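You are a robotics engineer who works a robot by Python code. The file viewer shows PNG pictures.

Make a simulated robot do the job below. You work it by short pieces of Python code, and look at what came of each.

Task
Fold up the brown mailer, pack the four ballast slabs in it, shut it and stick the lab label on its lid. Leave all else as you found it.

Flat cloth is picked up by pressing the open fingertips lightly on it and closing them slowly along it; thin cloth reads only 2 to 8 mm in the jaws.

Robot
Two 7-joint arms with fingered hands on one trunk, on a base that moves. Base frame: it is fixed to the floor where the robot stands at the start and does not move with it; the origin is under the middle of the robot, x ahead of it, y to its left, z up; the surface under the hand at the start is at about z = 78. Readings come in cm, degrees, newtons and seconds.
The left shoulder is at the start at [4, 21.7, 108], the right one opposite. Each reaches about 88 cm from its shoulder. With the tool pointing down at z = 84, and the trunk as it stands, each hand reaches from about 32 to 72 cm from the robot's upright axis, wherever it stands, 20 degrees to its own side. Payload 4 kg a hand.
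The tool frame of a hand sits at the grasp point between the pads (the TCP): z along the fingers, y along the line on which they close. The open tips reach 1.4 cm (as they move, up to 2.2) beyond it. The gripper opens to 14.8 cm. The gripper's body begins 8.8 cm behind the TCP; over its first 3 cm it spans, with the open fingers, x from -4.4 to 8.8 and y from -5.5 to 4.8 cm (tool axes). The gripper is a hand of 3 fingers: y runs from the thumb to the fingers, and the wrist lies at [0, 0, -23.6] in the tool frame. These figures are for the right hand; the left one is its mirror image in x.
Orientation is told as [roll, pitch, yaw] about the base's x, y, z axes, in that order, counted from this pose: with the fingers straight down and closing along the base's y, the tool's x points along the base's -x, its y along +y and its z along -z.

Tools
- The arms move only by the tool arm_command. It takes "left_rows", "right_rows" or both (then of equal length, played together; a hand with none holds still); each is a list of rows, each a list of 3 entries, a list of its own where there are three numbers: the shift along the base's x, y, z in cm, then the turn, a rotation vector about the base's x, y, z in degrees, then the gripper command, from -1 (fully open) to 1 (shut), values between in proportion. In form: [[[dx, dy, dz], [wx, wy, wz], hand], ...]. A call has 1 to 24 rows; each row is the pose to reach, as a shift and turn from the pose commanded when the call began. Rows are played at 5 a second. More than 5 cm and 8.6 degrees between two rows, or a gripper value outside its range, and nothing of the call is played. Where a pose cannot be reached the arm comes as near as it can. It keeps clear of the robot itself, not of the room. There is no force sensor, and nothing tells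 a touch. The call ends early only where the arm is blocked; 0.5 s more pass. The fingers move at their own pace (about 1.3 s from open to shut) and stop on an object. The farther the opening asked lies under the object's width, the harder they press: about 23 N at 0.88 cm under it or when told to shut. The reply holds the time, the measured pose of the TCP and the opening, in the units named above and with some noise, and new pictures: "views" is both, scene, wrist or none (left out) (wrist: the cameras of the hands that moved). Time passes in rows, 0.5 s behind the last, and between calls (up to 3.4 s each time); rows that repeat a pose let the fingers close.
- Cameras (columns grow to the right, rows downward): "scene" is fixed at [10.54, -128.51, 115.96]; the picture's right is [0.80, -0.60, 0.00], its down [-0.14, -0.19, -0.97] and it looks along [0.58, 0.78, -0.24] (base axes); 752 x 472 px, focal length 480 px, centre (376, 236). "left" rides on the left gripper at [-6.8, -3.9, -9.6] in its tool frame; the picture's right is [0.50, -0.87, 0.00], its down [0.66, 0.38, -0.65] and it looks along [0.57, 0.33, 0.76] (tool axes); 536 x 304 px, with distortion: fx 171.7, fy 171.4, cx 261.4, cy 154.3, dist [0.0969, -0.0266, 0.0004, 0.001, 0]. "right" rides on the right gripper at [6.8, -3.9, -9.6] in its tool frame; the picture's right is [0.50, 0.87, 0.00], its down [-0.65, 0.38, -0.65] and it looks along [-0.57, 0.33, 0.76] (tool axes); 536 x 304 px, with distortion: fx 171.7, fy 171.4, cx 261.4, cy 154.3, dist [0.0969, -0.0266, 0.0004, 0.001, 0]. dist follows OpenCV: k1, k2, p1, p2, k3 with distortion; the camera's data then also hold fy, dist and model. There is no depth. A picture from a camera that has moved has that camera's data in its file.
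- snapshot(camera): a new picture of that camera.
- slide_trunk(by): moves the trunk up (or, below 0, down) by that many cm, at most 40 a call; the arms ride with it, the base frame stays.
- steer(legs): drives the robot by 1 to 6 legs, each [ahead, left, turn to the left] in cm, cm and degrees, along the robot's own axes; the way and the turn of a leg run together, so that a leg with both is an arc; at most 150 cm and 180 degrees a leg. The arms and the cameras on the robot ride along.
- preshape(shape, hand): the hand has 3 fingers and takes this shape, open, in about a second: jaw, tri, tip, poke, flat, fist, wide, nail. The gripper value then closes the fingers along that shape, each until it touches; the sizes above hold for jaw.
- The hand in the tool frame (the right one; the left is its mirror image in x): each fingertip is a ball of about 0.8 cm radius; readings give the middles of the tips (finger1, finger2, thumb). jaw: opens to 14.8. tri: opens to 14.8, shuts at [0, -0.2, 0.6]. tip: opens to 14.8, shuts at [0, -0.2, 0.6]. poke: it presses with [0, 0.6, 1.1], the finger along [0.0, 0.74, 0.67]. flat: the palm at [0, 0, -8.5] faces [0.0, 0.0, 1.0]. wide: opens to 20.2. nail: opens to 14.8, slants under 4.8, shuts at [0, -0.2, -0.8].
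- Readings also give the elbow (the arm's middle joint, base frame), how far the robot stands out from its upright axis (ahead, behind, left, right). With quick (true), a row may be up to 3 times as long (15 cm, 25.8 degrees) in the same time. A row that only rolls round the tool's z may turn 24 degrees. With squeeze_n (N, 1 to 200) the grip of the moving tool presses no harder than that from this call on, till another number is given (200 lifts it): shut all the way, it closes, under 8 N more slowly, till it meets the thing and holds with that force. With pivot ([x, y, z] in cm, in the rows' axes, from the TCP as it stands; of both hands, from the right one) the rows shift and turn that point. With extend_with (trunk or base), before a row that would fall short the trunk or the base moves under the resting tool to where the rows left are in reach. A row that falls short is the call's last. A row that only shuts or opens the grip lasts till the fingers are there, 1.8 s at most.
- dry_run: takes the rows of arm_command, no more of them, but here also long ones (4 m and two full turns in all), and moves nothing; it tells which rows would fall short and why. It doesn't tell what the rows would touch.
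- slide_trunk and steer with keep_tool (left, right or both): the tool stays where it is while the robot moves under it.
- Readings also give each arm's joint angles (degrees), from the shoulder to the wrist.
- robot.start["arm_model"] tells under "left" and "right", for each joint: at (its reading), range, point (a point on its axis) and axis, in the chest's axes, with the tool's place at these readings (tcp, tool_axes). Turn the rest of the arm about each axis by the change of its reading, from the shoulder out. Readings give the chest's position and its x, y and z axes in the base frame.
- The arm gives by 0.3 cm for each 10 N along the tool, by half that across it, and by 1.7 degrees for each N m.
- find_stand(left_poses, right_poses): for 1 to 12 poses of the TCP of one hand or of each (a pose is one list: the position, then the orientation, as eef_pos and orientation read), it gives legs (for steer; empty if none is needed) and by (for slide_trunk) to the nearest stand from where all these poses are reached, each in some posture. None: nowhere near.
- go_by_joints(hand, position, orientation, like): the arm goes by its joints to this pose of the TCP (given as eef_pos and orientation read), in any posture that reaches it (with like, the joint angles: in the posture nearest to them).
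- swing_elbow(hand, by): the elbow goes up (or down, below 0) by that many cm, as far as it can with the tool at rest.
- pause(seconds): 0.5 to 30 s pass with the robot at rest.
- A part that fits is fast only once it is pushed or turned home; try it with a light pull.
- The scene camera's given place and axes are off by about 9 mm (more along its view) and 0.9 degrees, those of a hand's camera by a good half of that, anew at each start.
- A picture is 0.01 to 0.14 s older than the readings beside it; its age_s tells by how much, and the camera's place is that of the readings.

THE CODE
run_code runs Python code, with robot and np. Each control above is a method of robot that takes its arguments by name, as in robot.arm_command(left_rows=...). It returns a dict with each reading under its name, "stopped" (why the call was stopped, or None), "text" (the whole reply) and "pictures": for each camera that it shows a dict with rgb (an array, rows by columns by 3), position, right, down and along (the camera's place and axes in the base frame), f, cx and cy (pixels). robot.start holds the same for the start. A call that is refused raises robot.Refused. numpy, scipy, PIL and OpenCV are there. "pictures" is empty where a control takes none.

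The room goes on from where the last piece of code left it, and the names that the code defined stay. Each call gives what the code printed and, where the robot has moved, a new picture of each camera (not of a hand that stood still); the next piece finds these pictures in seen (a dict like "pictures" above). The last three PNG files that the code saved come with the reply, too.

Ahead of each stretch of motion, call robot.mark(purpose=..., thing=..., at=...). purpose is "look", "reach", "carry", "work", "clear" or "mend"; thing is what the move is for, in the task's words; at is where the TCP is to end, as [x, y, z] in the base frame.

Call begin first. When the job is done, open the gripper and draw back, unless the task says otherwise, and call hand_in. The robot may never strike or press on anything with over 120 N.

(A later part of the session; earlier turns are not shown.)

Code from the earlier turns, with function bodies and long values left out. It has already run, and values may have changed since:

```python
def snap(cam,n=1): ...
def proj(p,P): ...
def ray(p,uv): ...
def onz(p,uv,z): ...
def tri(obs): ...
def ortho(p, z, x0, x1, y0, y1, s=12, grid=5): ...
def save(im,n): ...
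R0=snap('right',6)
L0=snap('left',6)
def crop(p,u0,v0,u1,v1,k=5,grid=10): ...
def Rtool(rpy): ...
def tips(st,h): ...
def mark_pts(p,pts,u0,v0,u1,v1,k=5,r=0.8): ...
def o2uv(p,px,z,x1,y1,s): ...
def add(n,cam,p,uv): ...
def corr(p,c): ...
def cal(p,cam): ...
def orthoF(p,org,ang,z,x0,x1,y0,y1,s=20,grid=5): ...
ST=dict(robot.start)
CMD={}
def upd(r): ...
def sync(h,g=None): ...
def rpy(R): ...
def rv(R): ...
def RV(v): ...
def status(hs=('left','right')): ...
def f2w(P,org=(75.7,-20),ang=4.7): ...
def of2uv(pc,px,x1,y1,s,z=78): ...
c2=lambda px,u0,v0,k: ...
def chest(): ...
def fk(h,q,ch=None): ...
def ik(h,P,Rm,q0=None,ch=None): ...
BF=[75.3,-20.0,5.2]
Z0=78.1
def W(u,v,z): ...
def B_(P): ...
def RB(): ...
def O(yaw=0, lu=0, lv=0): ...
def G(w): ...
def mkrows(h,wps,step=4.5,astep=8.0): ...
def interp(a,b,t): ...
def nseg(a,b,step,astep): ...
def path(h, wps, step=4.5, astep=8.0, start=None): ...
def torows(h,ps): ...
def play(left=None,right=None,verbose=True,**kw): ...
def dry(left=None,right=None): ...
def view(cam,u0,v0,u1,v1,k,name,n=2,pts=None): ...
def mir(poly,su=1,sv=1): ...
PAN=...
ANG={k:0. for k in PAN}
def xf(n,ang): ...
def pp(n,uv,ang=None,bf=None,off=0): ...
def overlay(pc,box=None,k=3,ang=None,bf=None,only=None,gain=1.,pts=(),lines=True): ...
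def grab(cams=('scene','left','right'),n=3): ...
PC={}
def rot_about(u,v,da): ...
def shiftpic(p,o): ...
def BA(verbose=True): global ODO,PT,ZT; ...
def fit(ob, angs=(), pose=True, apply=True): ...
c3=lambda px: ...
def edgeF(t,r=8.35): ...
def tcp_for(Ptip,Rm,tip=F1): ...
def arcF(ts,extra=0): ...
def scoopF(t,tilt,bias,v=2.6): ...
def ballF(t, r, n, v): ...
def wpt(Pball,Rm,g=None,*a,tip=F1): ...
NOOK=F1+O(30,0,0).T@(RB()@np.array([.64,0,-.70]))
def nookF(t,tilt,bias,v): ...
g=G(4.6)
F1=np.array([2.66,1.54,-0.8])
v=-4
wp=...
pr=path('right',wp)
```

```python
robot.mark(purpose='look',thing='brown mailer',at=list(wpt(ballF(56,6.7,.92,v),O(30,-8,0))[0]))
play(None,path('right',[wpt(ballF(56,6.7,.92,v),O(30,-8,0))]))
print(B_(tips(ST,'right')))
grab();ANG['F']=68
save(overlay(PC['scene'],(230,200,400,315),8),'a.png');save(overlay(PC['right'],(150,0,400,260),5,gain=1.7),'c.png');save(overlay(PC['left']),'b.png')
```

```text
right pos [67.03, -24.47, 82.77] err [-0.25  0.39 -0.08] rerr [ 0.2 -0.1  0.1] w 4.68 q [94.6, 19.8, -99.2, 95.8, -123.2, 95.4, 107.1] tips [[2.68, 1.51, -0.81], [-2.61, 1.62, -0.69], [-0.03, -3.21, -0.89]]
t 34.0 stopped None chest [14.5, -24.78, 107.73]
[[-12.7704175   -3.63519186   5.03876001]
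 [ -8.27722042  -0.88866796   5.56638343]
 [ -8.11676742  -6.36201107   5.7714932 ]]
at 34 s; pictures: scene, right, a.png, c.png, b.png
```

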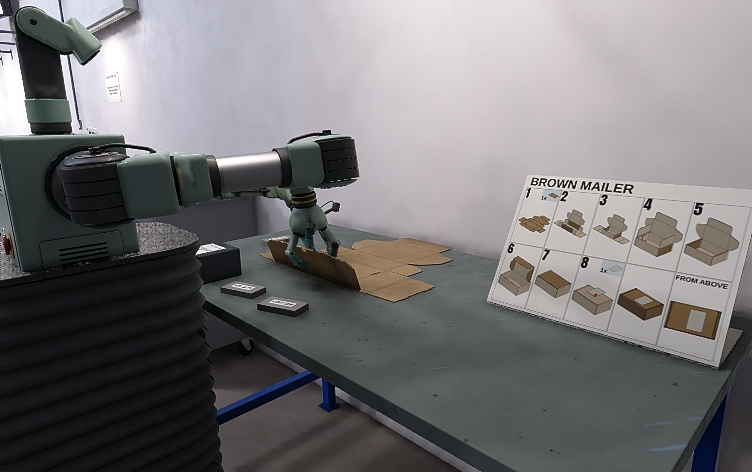

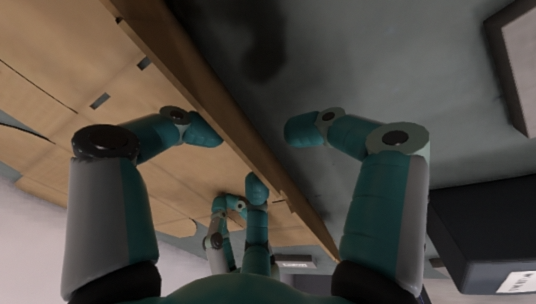

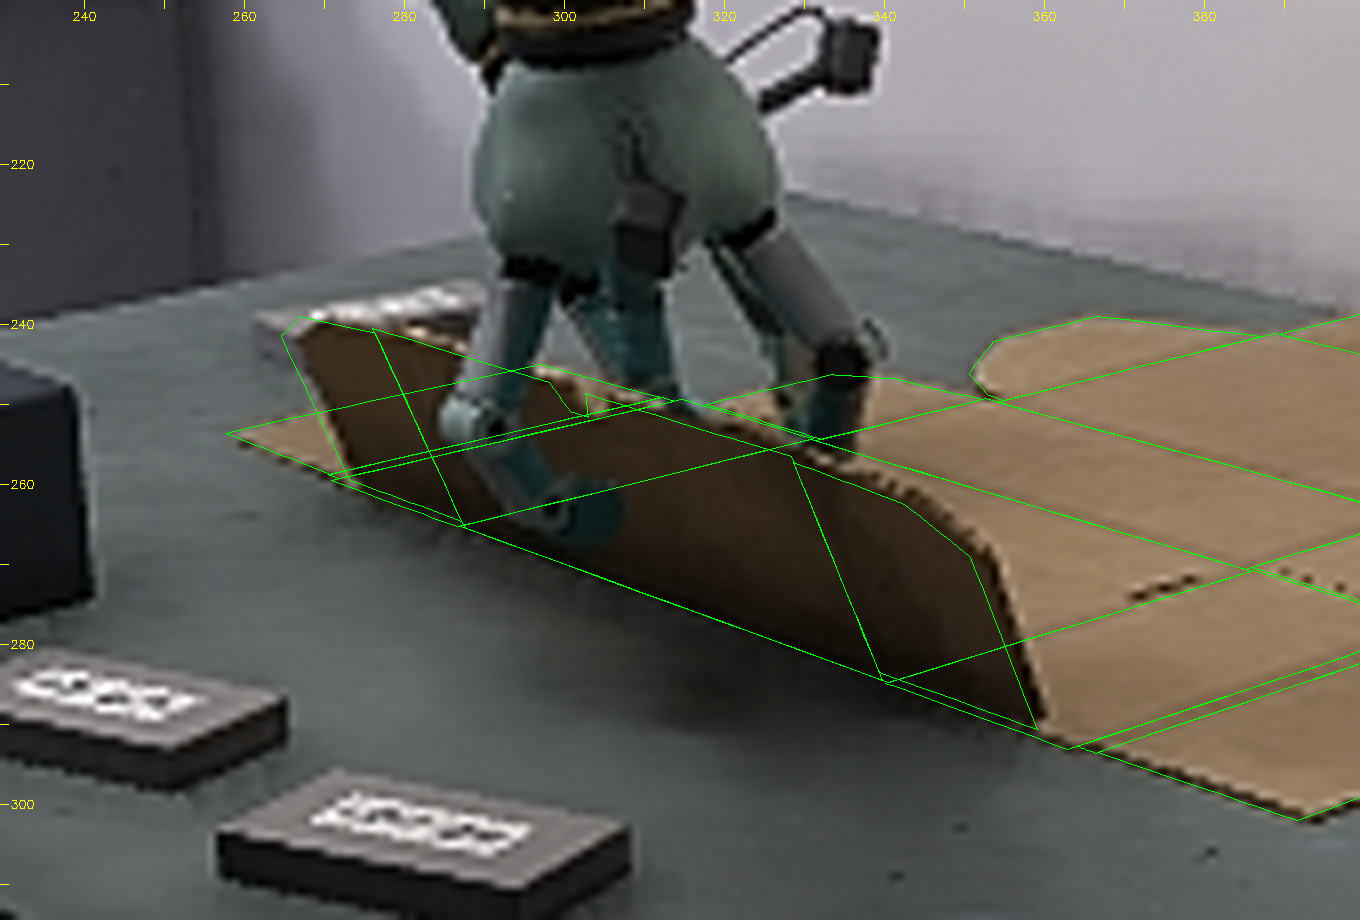

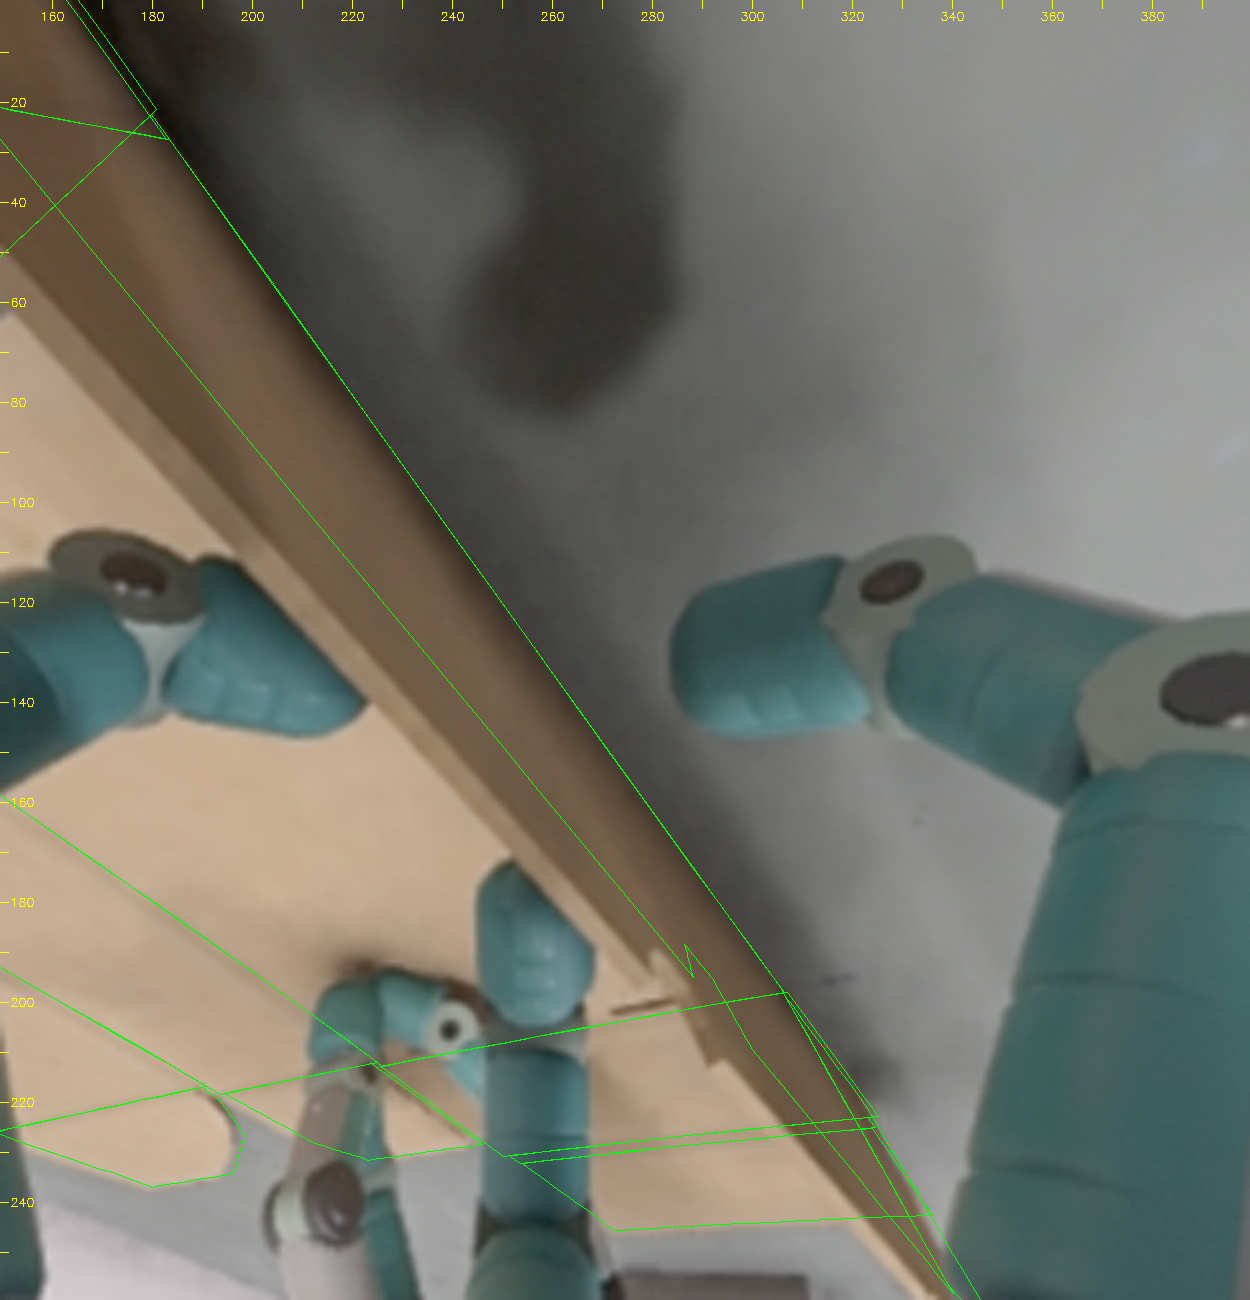

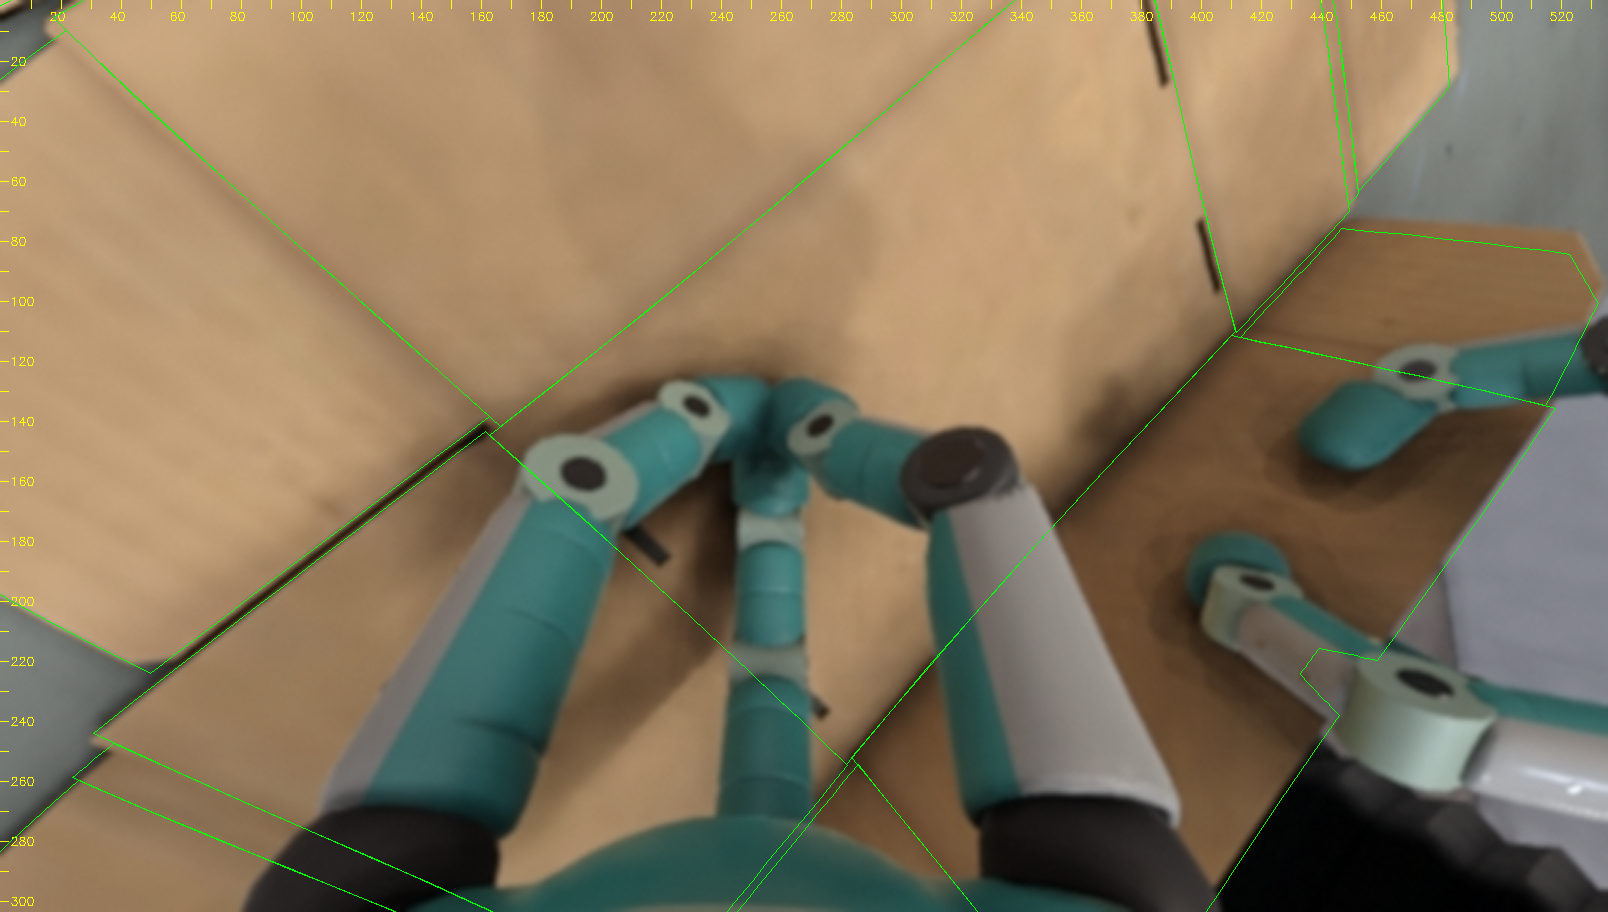

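```python
ANG['F']=74
def camtool(h):
    p=cal(R0 if h=='right' else L0,h);Rm=Rtool(robot.start[h+'_orientation']);o=np.array(robot.start[h+'_eef_pos'])
    q=dict(p);q['position']=Rm.T@(p['position']-o)
    for k in ['right','down','along']:q[k]=Rm.T@p[k]
    return q
CT={h:camtool(h) for h in ['left','right']}
def knuck(h,px,off):
    s=1 if h=='right' else -1
    e=np.array([s*.866,.5,0]);n=np.array([s*.5,-.866,0]);q=CT[h];d=ray(q,c3(px))
    t=(off-q['position']@n)/(d@n);P=q['position']+t*d;return np.round([P@e,P[2]],2)
print('open',knuck('right',(1197,413),1.15),knuck('right',(1162,264),1.0))
print('nail4',knuck('right',(1170,415),1.15),knuck('right',(972,355),1.0))
print('nail4.6',knuck('right',(1181,413),1.15),knuck('right',(980,351),1.0))
print('L open',knuck('left',(312,439),1.15),knuck('left',(358,291),1.0))
print('L shut',knuck('left',(583,473),1.15),knuck('left',(695,406),1.0))
print('L 4',knuck('left',(463,450),1.15),knuck('left',(597,370),1.0))
print(CT['right']['position'],CT['left']['position'])
```

```text
open [ 6.53 -5.1 ] [ 7.65 -1.94]
nail4 [ 6.33 -4.99] [ 4.86 -2.01]
nail4.6 [ 6.42 -5.02] [ 4.99 -2.  ]
L open [ 6.96 -5.12] [ 8.18 -1.89]
L shut [ 4.11 -4.15] [ 2.6  -0.98]
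L 4 [ 5.63 -4.51] [ 4.64 -1.22]
[ 7.07240185 -3.38114718 -9.97367592] [ -7.21014992  -4.29521328 -10.28197805]
at 34 s; pictures: none, as the robot has not moved
```

```python
from matplotlib.path import Path as MP
```

```text
Traceback (most recent call last):
  File "code34", line 2, in <module>
    from matplotlib.path import Path as MP
ModuleNotFoundError: No module named 'matplotlib'
at 34 s; pictures: none, as the robot has not moved
```

```python
SHP={'left':'jaw','right':'nail'}
def g2w(g): return (1-g)*7.4
def fjoints(shape,w):
    rt=max(w/2+.8,.75)
    if shape=='nail' and w<=4.8:
        d=rt-2.8;return np.array([[3.4,-9.3],[6.5+.45*d,-5.0+0*d],[5.05+.8*d,-2.0],[rt,-.8]])
    ws=[0,4,14.8]
    return np.array([[3.4,-9.3],[np.interp(w,ws,[3.9,5.4,6.75]),np.interp(w,ws,[-4.15,-4.5,-5.1])],[np.interp(w,ws,[2.4,4.4,7.9]),np.interp(w,ws,[-1,-1.2,-1.9])],[rt,.6]])
def fdir(h,i):
    s=1 if h=='right' else -1
    return [np.array([s*.866,.5,0]),np.array([-s*.866,.5,0]),np.array([0,-1.,0])][i]
def tipT(h,i,w,shape=None):
    J=fjoints(shape or SHP[h],w);return fdir(h,i)*J[3,0]+np.array([0,0,J[3,1]])
def spheres(h,pose,shape=None):
    P,Rm,g=pose;J=fjoints(shape or SHP[h],g2w(g));out=[];ez=np.array([0,0,1.]);s=1 if h=='right' else -1
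    for i,fn in enumerate(['f1','f2','th']):
        e=fdir(h,i);Q=[e*a+ez*b for a,b in J]
        for k,(nm,rad) in enumerate([('prox',1.15),('mid',1.05),('dist',.9)]):
            for t in ([0,.25,.5,.75,1] if k==0 else [.33,.66,1] if k==1 else [.5]): out.append((fn+nm,Q[k]+(Q[k+1]-Q[k])*t,rad))
        out.append((fn+'tip',Q[3],.8))
        out.append(('palm',e*3.2+ez*-10.3,1.7));out.append(('palm',e*2.2+ez*-12.5,2.0));out.append(('palm',-e*1.5+ez*-10.3,1.8))
    out+=[('palm',ez*-10.5,2.),('palm',ez*-14.5,3.2),('wrist',ez*-17.5,4.),('wrist',ez*-23.6,5.5),('cam',np.array([s*7.2,-4.1,-10.3]),1.7),('cam',np.array([s*5,-2.9,-11.5]),.8)]
    return [o[0] for o in out],np.array([P+Rm@o[1] for o in out]),np.array([o[2] for o in out])
def polydist(Q,poly):
    poly=np.array(poly,float);a=poly;b=np.roll(poly,-1,0);d=b-a
    t=np.clip(((Q[:,None,:2]-a)*d).sum(-1)/(d*d).sum(-1),0,1);e=np.linalg.norm(Q[:,None,:2]-(a+t[...,None]*d),axis=-1).min(1)
    x,y=Q[:,0:1],Q[:,1:2]
    ins=(((a[:,1]>y)!=(b[:,1]>y))&(x<a[:,0]+(y-a[:,1])*d[:,0]/np.where(np.abs(d[:,1])<1e-9,1e-9,d[:,1]))).sum(1)%2==1
    return np.hypot(np.where(ins,0,e),Q[:,2])
def rect(c,ang,l,w):
    a=np.radians(ang);e=np.array([np.cos(a),np.sin(a)]);f=np.array([-e[1],e[0]]);c=np.array(c)
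    return [c+e*l/2*i+f*w/2*j for i,j in((1,1),(1,-1),(-1,-1),(-1,1))]
OBS={'s119':(rect((52,-37.5),-64.5,10,4.9),79.45),'s120':(rect((49.2,-21.7),-66.5,10,4.9),79.45),'s118':(rect((76.7,17.8),3,10,4.9),79.45),'s121':(rect((46.2,19),-63,10,4.9),79.45),
'block':([(54,-8),(52.4,4.3),(41.6,2.8),(43.3,-9.7)],85.3),'label':([(50.2,1.2),(51.2,-6.5),(39.7,-8.2),(38.7,-.6)],85.6),'card':([(89,-62),(95.4,-104),(110,-102),(104,-60)],104)}
def clear(h,pose,ang=None,bf=None,other=None,lim=.6,shape=None):
    ang=ang or ANG;bf=bf or BF;nm,C_,r_=spheres(h,pose,shape);a=np.radians(bf[2])
    Cb=np.c_[(C_[:,0]-bf[0])*np.cos(a)+(C_[:,1]-bf[1])*np.sin(a),-(C_[:,0]-bf[0])*np.sin(a)+(C_[:,1]-bf[1])*np.cos(a),C_[:,2]-Z0-.12]
    res={}
    def put(n,d):
        for i in np.where(d<lim)[0]: res[nm[i]+'/'+n]=min(res.get(nm[i]+'/'+n,9),round(float(d[i]),1))
    for n in PAN:
        Rr,t=xf(n,ang);put(n,polydist((Cb-t)@Rr,PAN[n][3])-r_-.12)
    put('table',C_[:,2]-Z0-r_)
    for n,(poly,zt) in OBS.items(): put(n,polydist(np.c_[C_[:,:2],np.maximum(C_[:,2]-zt,0)],poly)-r_)
    if other is not None:
        h2='left' if h=='right' else 'right';_,C2_,r2=spheres(h2,other)
        put('otherhand',(np.linalg.norm(C_[:,None]-C2_[None],axis=-1)-r2[None]).min(1)-r_-1.0)
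    return res
def A_(**k): a=dict(ANG);a.update(k);return a
for t,ti in [(110,3),(125,7),(138,12)]:
    pose=list(wpt(ballF(t,6.7,.92,v),O(30,ti,0)));pose[2]=G(4.6)
    print(t,clear('right',pose,A_(F=t),other=CMD['left']),clear('left',CMD['left'],A_(F=t)),ik('right',pose[0],pose[1]))
```

```text
110 {'f1tip/F': 0.3} {'f1mid/base': 0.4, 'f1dist/base': 0.0, 'f1tip/base': -0.4, 'f2mid/base': -0.3, 'f2dist/base': -0.4, 'f2tip/base': -0.6, 'thtip/base': 0.2, 'f1dist/table': 0.3, 'f1tip/table': -0.1, 'f2mid/table': -0.0, 'f2dist/table': -0.2, 'f2tip/table': -0.4, 'thtip/table': 0.4} (array([  94.1,   10.4,  -99.8,   62.5, -112.2,  103.6,   77.9]), 0.0)
125 {'f1tip/F': 0.3} {'f1mid/base': 0.4, 'f1dist/base': 0.0, 'f1tip/base': -0.4, 'f2mid/base': -0.3, 'f2dist/base': -0.4, 'f2tip/base': -0.6, 'thtip/base': 0.2, 'f1dist/table': 0.3, 'f1tip/table': -0.1, 'f2mid/table': -0.0, 'f2dist/table': -0.2, 'f2tip/table': -0.4, 'thtip/table': 0.4} (array([  92.5,    4.9, -100.7,   47.4, -111.1,  108.5,   66.1]), 0.0)
138 {'f1tip/F': 0.3} {'f1mid/base': 0.4, 'f1dist/base': 0.0, 'f1tip/base': -0.4, 'f2mid/base': -0.3, 'f2dist/base': -0.4, 'f2tip/base': -0.6, 'thtip/base': 0.2, 'f2prox/F': -0.1, 'f2prox/eFL': -0.1, 'f1dist/table': 0.3, 'f1tip/table': -0.1, 'f2mid/table': -0.0, 'f2dist/table': -0.2, 'f2tip/table': -0.4, 'thtip/table': 0.4} (array([  89. ,   -7.1, -101.7,   17.4, -114.7,  119.1,   43.2]), 0.03)
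at 34 s; pictures: none, as the robot has not moved
```

```python
Lp=CMD['left'];piv=Lp[0]+Lp[1]@np.array([0,.3,1.0])
Rn=RV(RB()@np.array([0,8,0.]))@Lp[1];Pn=piv-Rn@np.array([0,.3,1.0])+[0,0,.03]
print(clear('left',[Pn,Rn,1],A_(F=140)),ik('left',Pn,Rn))
wp=[wpt(ballF(t,6.7,.92,v),O(30,ti,0)) for t,ti in [(70,-6),(85,-4),(100,-2),(114,0),(127,2),(138,3),(138,3),(138,3),(124,2),(108,0),(92,0),(77,0)]]
robot.mark(purpose='work',thing='brown mailer',at=list(wp[-1][0]))
play(path('left',[(Pn,Rn,None,None,3)]),path('right',wp))
print(B_(tips(ST,'right')))
grab();ANG['F']=90
save(overlay(PC['scene'],(230,200,400,315),8),'a.png');save(overlay(PC['right'],gain=1.7),'c.png');save(overlay(PC['left']),'b.png')
```

```text
{'f1mid/base': 0.2, 'f1dist/base': -0.1, 'f1tip/base': -0.4, 'f2mid/base': 0.1, 'f2dist/base': -0.2, 'f2tip/base': -0.5, 'thtip/base': 0.2, 'f2prox/F': 0.2, 'f2prox/eFL': 0.3, 'f1mid/table': 0.4, 'f1dist/table': 0.1, 'f1tip/table': -0.2, 'f2mid/table': 0.3, 'f2dist/table': 0.1, 'f2tip/table': -0.2, 'thtip/table': 0.5} (array([ 77.9,  17.3, -79.9,  47.1, -95.2,  81.6, -89.2]), 0.0)
left pos [78.78, -12.31, 79.83] err [-0.01  0.34  0.44] rerr [-0.4 -0.3  0. ] w 0.0 q [78.3, 19.5, -80.0, 50.9, -94.7, 80.8, -87.5] tips [[-0.45, 0.13, 0.54], [0.52, 0.1, 0.53], [0.0, -0.79, 0.58]]
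right pos [69.15, -24.64, 83.81] err [-0.14 -0.02  0.07] rerr [ 0.1  0.1 -0.1] w 4.75 q [95.8, 16.5, -99.7, 82.0, -114.1, 99.3, 93.3] tips [[2.68, 1.51, -0.81], [-2.61, 1.62, -0.69], [-0.03, -3.21, -0.89]]
t 37.3 stopped None chest [14.5, -24.75, 107.75]
[[-10.60122885  -4.04453356   6.52263421]
 [ -6.07174256  -1.3095747    6.40282638]
 [ -5.89754779  -6.78298837   6.59439614]]
at 37 s; pictures: scene, right, left, a.png, c.png, b.png
```

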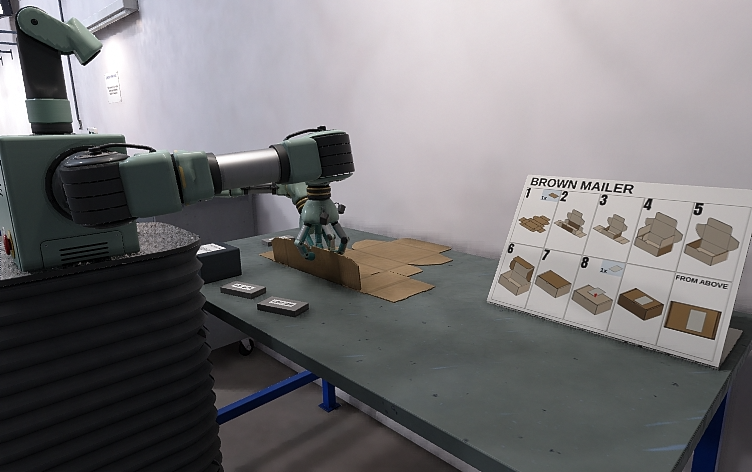

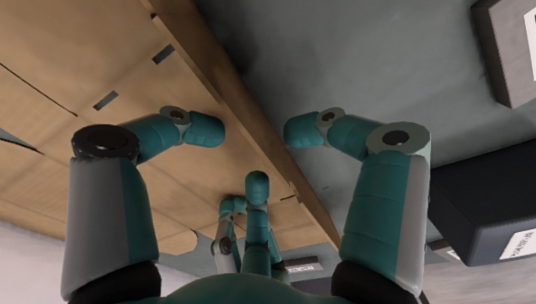

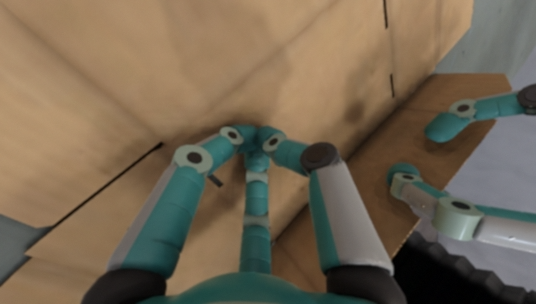

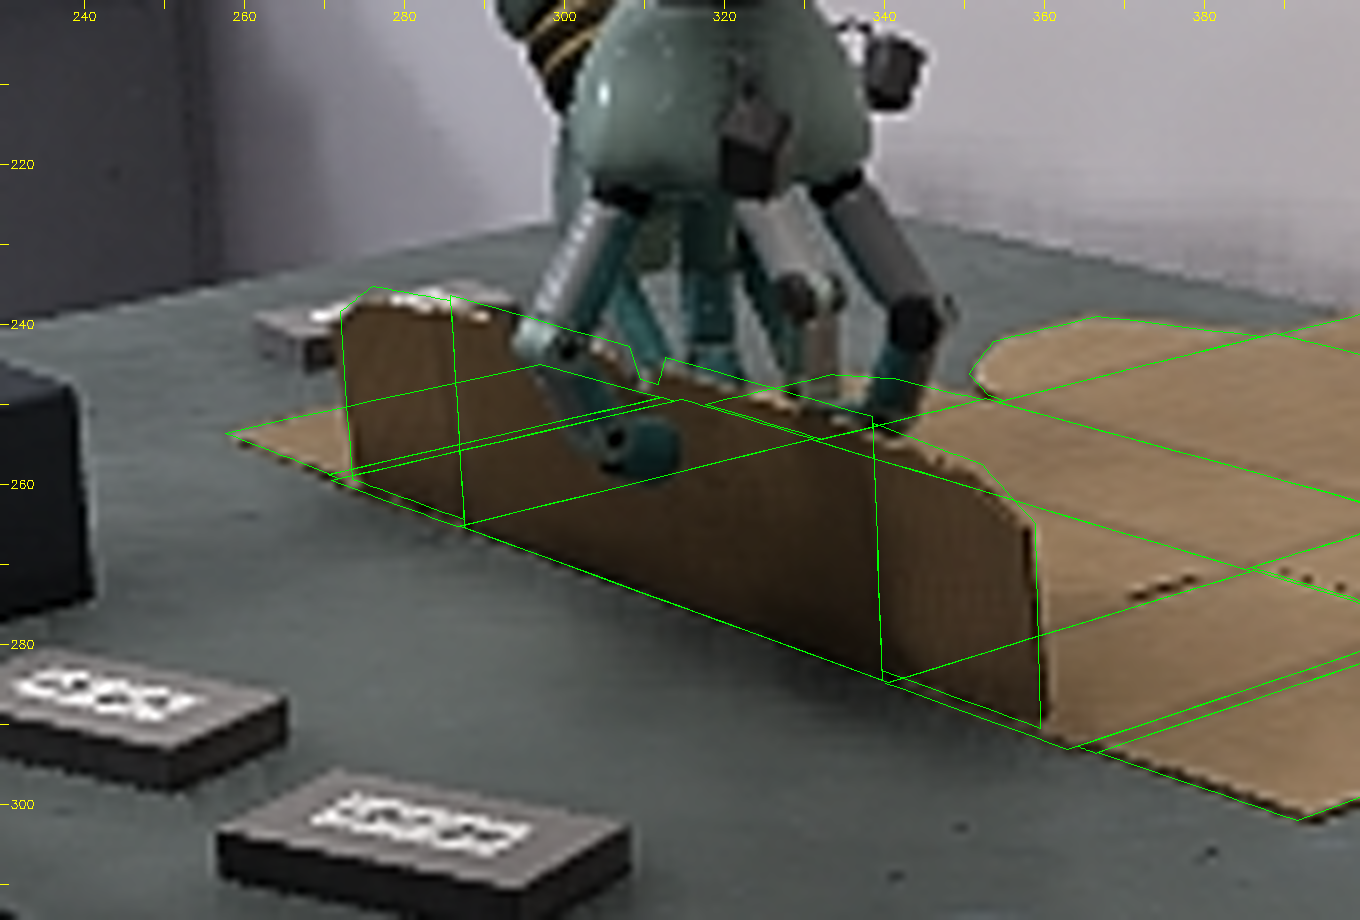

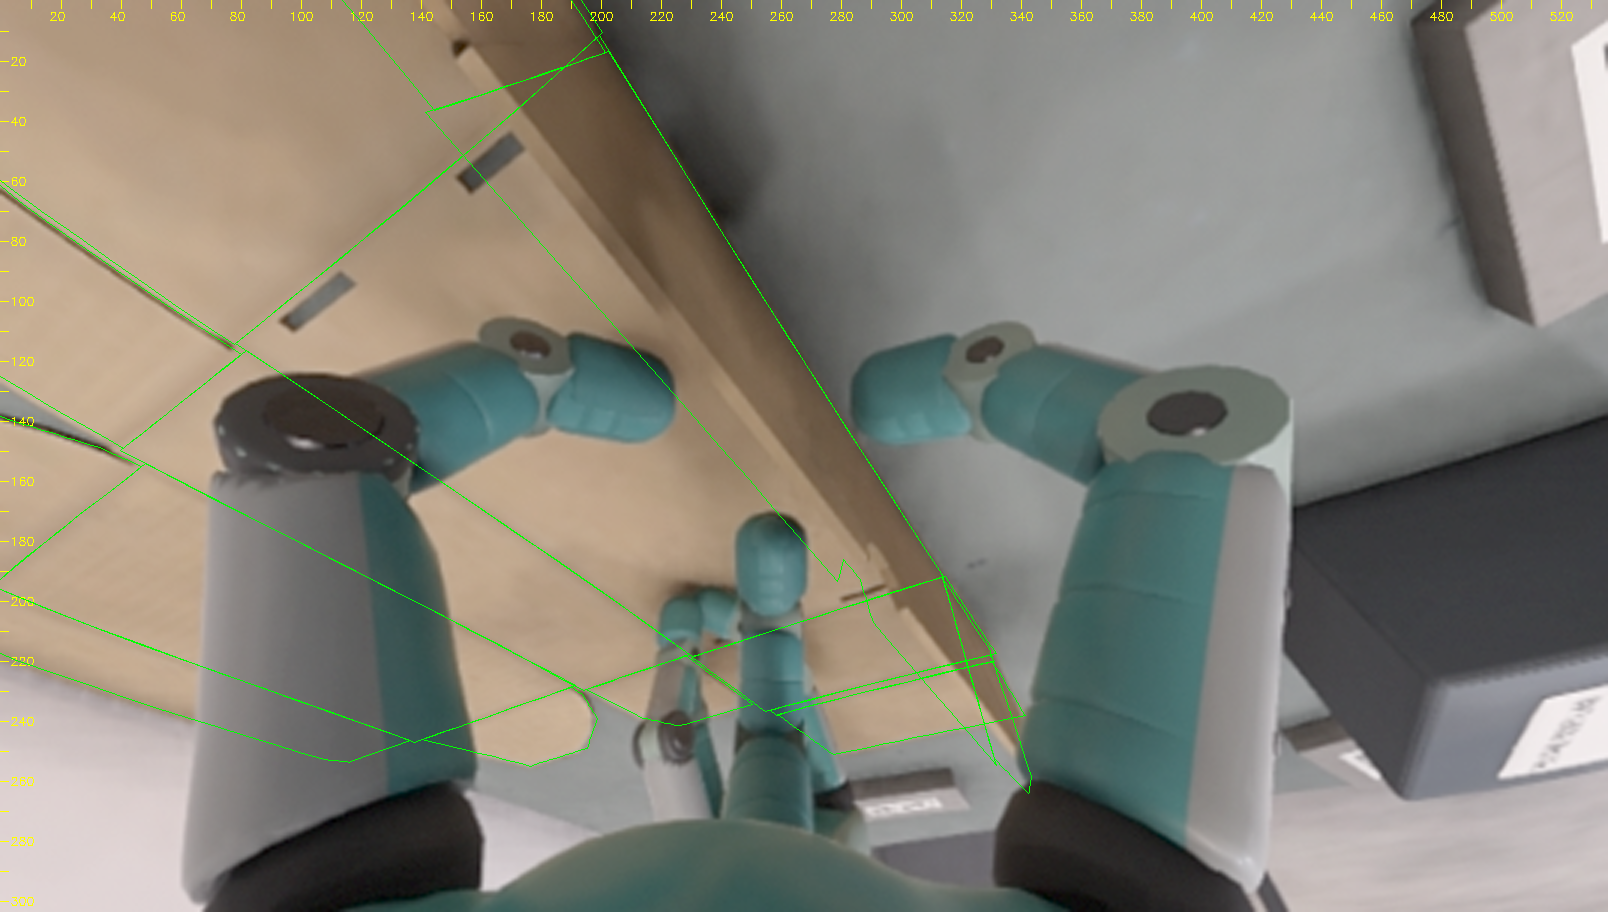

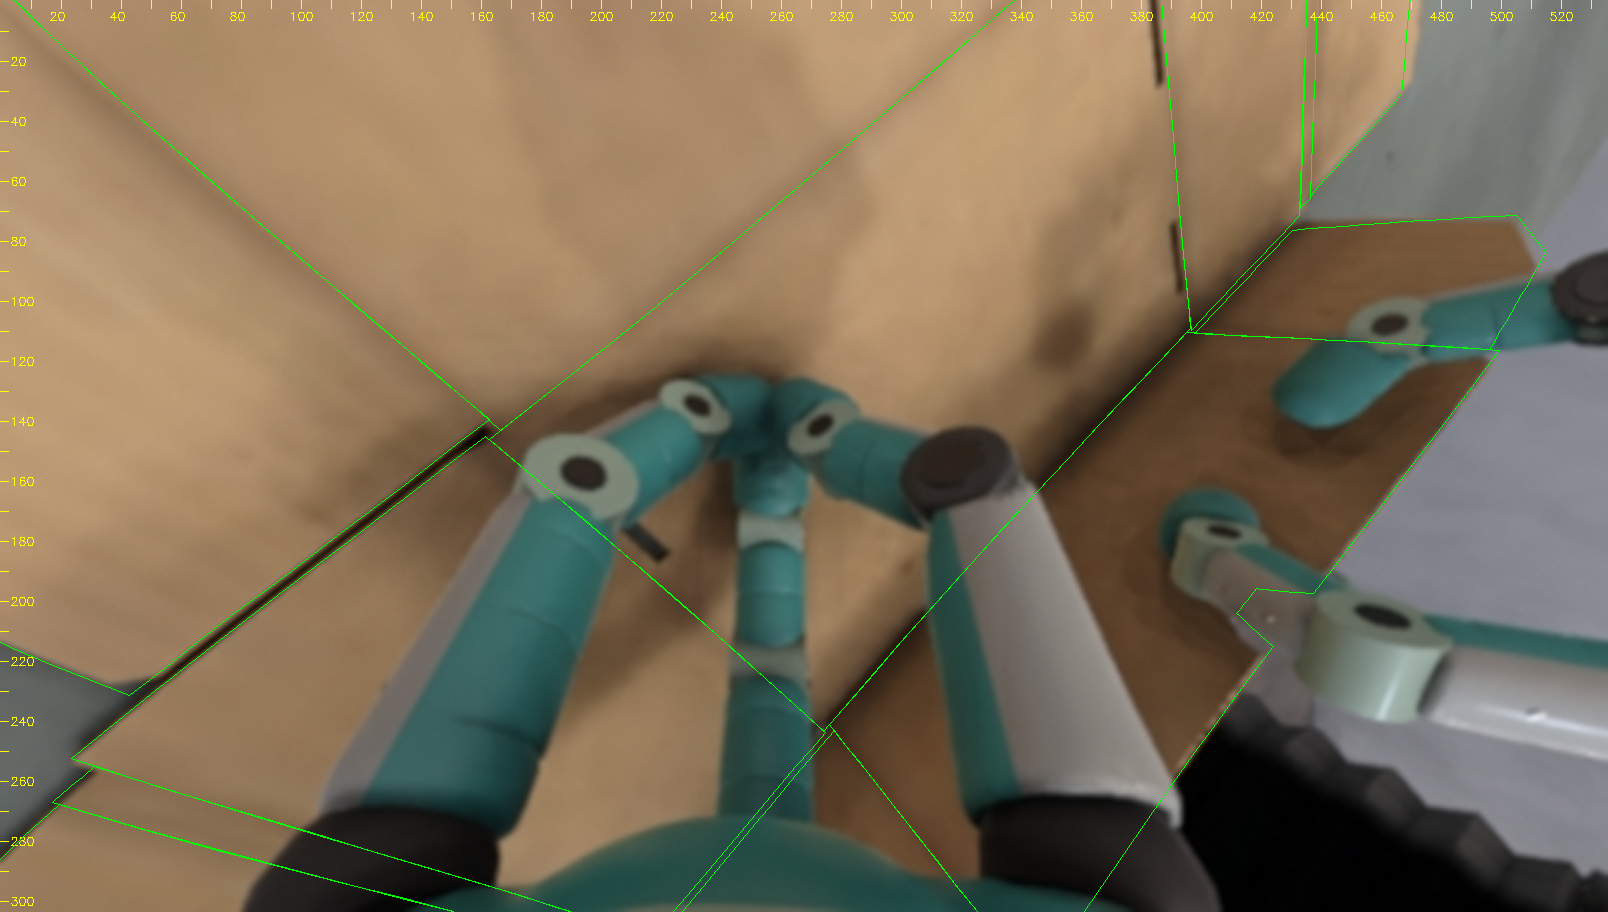

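```python
ANG['F']=88
def Oax(h,fi,zt,e):
    # tool z along zt (box frame), finger fi's radial direction as near as possible to e
    zt=np.array(zt,float);zt/=np.linalg.norm(zt);e=np.array(e,float);e=e-zt*(e@zt);e/=np.linalg.norm(e)
    f=fdir(h,fi);A=np.stack([f,np.cross([0,0,1.],f),[0,0,1.]],1);Bm=np.stack([e,np.cross(zt,e),zt],1)
    return RB()@Bm@A.T
def zdir(eps,lam,side=1):
    e,l=np.radians(eps),np.radians(lam);return np.array([np.cos(e)*np.sin(l),-side*np.cos(e)*np.cos(l),-np.sin(e)])
def nK(t): a=np.radians(t);return np.array([np.sin(a),0,-np.cos(a)])   # outer normal of back wall / lid at angle t
def fpose(h,fi,Pb,Rm,w,shape=None): return [W(*Pb)-Rm@tipT(h,fi,w,shape),Rm,G(w)]
BFold=list(BF);BFnew=[66.3,-24.5,7.0];BF[:]=BFnew
q=None
for th,li,eps,lam,w,vv in [(13,-20,30,20,6,10.5),(30,-20,25,22,4,10.8),(50,-10,20,22,4,11),(70,0,15,20,4,11),(90,12,10,15,4,11),(110,20,10,8,4,11),(125,28,12,3,4,11),(138,28,15,0,4,11)]:
    a=A_(K=th,lid=li);Pb=B_(pp('lid',(19.3,vv),a,off=-.92)[0])
    pose=fpose('left',0,Pb,Oax('left',0,zdir(eps,lam),nK(th+li-(10 if th>100 else 0))),w)
    q,e=ik('left',pose[0],pose[1],q)
    print(th,np.round(Pb,1),q,e,clear('left',pose,a))
SHP['right']='jaw'
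for P_,Rm in [(W(-7.75,6,6),O(30)),(W(-1,-6,1.5),O(60,0,-40)),(W(0,-22.5,1.5),O(60,0,-40))]: print(ik('right',P_,Rm),clear('right',[P_,Rm,1],A_(K=100,lid=20)))
SHP['right']='nail';BF[:]=BFold
```

```text
13 [19.  10.5  0.7] [ 69.3  19.  -64.6  43.9 -80.2  62.5 -17.2] 0.0 {'f1dist/lid': 0.3, 'f1tip/lid': -0.0, 'f1prox/eKL': 0.1, 'f1prox/flL': -0.1, 'f1mid/flL': -0.6, 'f1dist/flL': 0.0, 'f1tip/flL': 0.0, 'f1prox/table': 0.6, 'f1mid/table': -0.5, 'f1dist/table': -0.3, 'f1tip/table': -0.1}
30 [18.3 10.8  3.9] [ 65.2  25.6 -60.9  59.  -80.9  55.6 -25.5] 0.0 {'f1tip/lid': 0.0, 'f1prox/eKL': 0.6, 'f1prox/flL': 0.3, 'f1mid/flL': -0.1, 'f1dist/flL': 0.2, 'f1tip/flL': 0.0}
50 [16.2 11.   7.9] [ 61.   31.8 -57.   74.8 -82.7  50.4 -48.6] 0.0 {'f1tip/lid': 0.0, 'f1prox/flL': -0.2, 'f1mid/flL': -0.2, 'f1dist/flL': 0.2, 'f1tip/flL': -0.0}
70 [12.6 11.  10.7] [ 54.7  36.3 -51.9  86.7 -82.   47.7 -77.5] 0.0 {'f1tip/lid': 0.0, 'f1prox/flL': -0.5, 'f1mid/flL': 0.2, 'f1dist/flL': 0.3, 'f1tip/flL': 0.0}
90 [ 8.  11.  11.8] [  46.1   38.   -44.7   92.5  -77.6   51.2 -116.4] 0.0 {'f1tip/lid': 0.0, 'f1prox/flL': 0.0, 'f1dist/flL': 0.5, 'f1tip/flL': -0.0, 'cam/flL': -0.1}
110 [ 3.5 11.  11. ] [  42.4   39.5  -42.8   94.4  -75.1   58.7 -140.8] 0.0 {'f1tip/lid': 0.0, 'f1tip/flL': -0.0}
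125 [ 0.5 11.   9.2] [  40.7   39.7  -43.    93.2  -75.9   65.3 -168.9] 0.0 {'f1tip/lid': 0.0, 'thprox/eFL': 0.2, 'thmid/eFL': 0.5, 'f1tip/flL': 0.0}
138 [-1.3 11.   7.4] [  36.6   38.9  -37.8   99.5  -90.    68.4 -170. ] 1.95 {'f1tip/lid': 0.0, 'thprox/eFL': -1.2, 'thmid/eFL': -0.8, 'f1tip/flL': 0.0, 'thprox/flL': 0.2, 'f2prox/oL': 0.6}
(array([  94.4,   12.9,  -96.1,  101.3, -118.2,  101.4,  115.5]), 0.0) {'f1dist/F': 0.4, 'f1tip/F': -0.3, 'f2mid/F': 0.3, 'f2dist/F': -0.0, 'f2tip/F': -0.3, 'thmid/F': 0.3, 'thdist/F': -0.0, 'thtip/F': -0.3, 'wrist/tuck': -2.6}
(array([ 71. ,  44.5, -79.2,  93.9, -93. ,  70.8,  49. ]), 0.0) {'f1mid/base': 0.2, 'f1dist/base': -0.0, 'f1tip/base': -0.3, 'f2tip/base': 0.5, 'thmid/base': 0.2, 'thdist/base': -0.0, 'thtip/base': -0.3, 'wrist/flR': -2.5, 'f1mid/table': 0.4, 'f1dist/table': 0.2, 'f1tip/table': -0.0, 'thmid/table': 0.4, 'thdist/table': 0.2, 'thtip/table': -0.0}
(array([ 72.2,  55.9, -79.9,  77.8, -84. ,  85.1,  17. ]), 0.0) {'f2tip/sR': 0.6, 'f1mid/iR': 0.2, 'f1dist/iR': -0.0, 'f1tip/iR': -0.3, 'f2tip/iR': 0.5, 'thmid/iR': 0.2, 'thdist/iR': -0.0, 'thtip/iR': -0.3, 'f1mid/table': 0.4, 'f1dist/table': 0.2, 'f1tip/table': -0.0, 'thmid/table': 0.4, 'thdist/table': 0.2, 'thtip/table': -0.0}
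at 37 s; pictures: none, as the robot has not moved
```

```python
BF[:]=BFnew
RL0=Oax('left',0,zdir(30,20),nK(0))
Lwait=fpose('left',0,(16.5,22.5,3.6),RL0,6.5)
BF[:]=BFold
pl=path('left',[(CMD['left'][0]+[0,1,4.5],None,None),tuple(Lwait)])
for p in pl[1:]: 
    c=clear('left',p)
    if c: print(c)
print(len(pl),ik('left',Lwait[0],Lwait[1]))
pr=path('right',[(W(-7.3,-4,6.0),O(30),None,None,2),(W(-7.3,5,6.0),O(30),None,2)])
robot.mark(purpose='reach',thing='brown mailer',at=list(W(-7.75,5,6.0)))
play(pl,pr)
upd(robot.preshape(shape='jaw',hand='right'));SHP['right']='jaw';CMD['right'][2]=-1
play(None,path('right',[(W(-7.75,5,6.0),None,1),(None,None,1),(None,None,1)]),squeeze_n=25)
print(B_(tips(ST,'right')))
```

```text
12 (array([ 69.5,  35.1, -64.8,  55.5, -76.6,  68.9, -27.1]), 0.0)
left pos [80.28, -1.38, 85.46] err [-0.34  0.12 -0.05] rerr [ 0.1 -0.3 -0.1] w 6.43 q [68.2, 36.8, -62.9, 59.2, -78.2, 68.4, -25.1] tips [[-3.46, 2.0, 0.64], [3.49, 1.98, 0.53], [0.01, -4.04, 0.61]]
right pos [68.19, -15.35, 84.26] err [-0.12  0.31  0.16] rerr [0.  0.  0.1] w 4.75 q [95.4, 2.9, -98.9, 70.3, -113.2, 100.5, 94.7] tips [[2.68, 1.51, -0.81], [-2.61, 1.62, -0.69], [-0.03, -3.21, -0.89]]
t 40.9 stopped None chest [14.54, -24.74, 107.69]
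right pos [67.73, -15.36, 84.21] err [-0.13  0.35  0.11] rerr [ 0.1 -0.1  0.1] w 12.52 q [95.5, 3.3, -98.8, 71.8, -113.4, 100.5, 95.8] tips [[5.89, 3.44, 0.54], [-6.03, 3.49, 0.61], [0.01, -7.01, 0.61]]
t 43.0 stopped None chest [14.55, -24.74, 107.69]
[[-14.66230884   5.38701353   5.55972084]
 [ -4.37790568  11.41382292   5.51052526]
 [ -4.33108237  -0.69936396   5.49998348]]
at 43 s; pictures: scene, right, left
```

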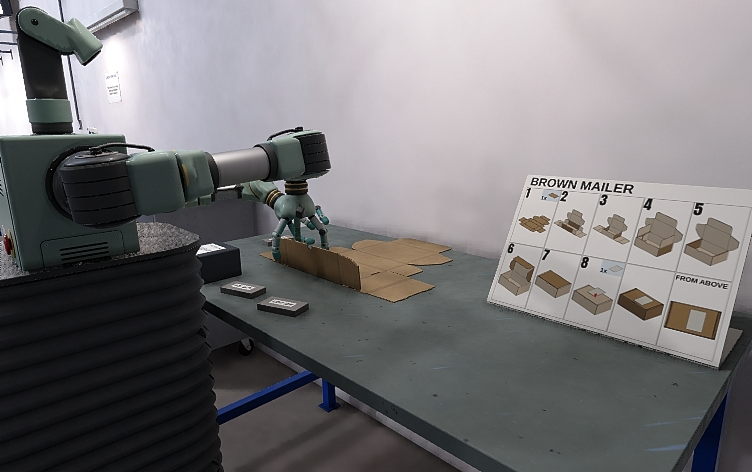

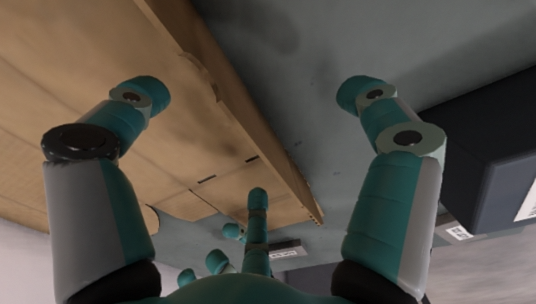

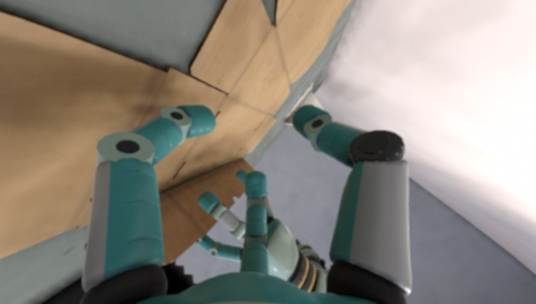

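```python
upd(robot.pause(seconds=1.5));status(['right'])
print(B_(tips(ST,'right')))
grab()
save(overlay(PC['scene'],(230,200,400,315),8),'a.png');save(overlay(PC['right'],gain=1.7),'c.png');save(overlay(PC['left']),'b.png')
```

```text
right pos [67.73, -15.35, 84.21] err [-0.13  0.36  0.11] rerr [ 0.1 -0.   0.2] w 2.59 q [95.5, 3.3, -98.8, 71.8, -113.4, 100.5, 95.8] tips [[1.62, 0.93, 0.6], [-1.78, 0.96, 0.63], [-0.02, -2.33, 0.59]]
t 46.5 stopped None chest [14.55, -24.74, 107.69]
[[-9.70855289  5.36720184  5.50879755]
 [-6.78602218  7.10502738  5.48478412]
 [-6.65023616  3.3762354   5.51597009]]
at 48 s; pictures: scene, right, a.png, c.png, b.png
```

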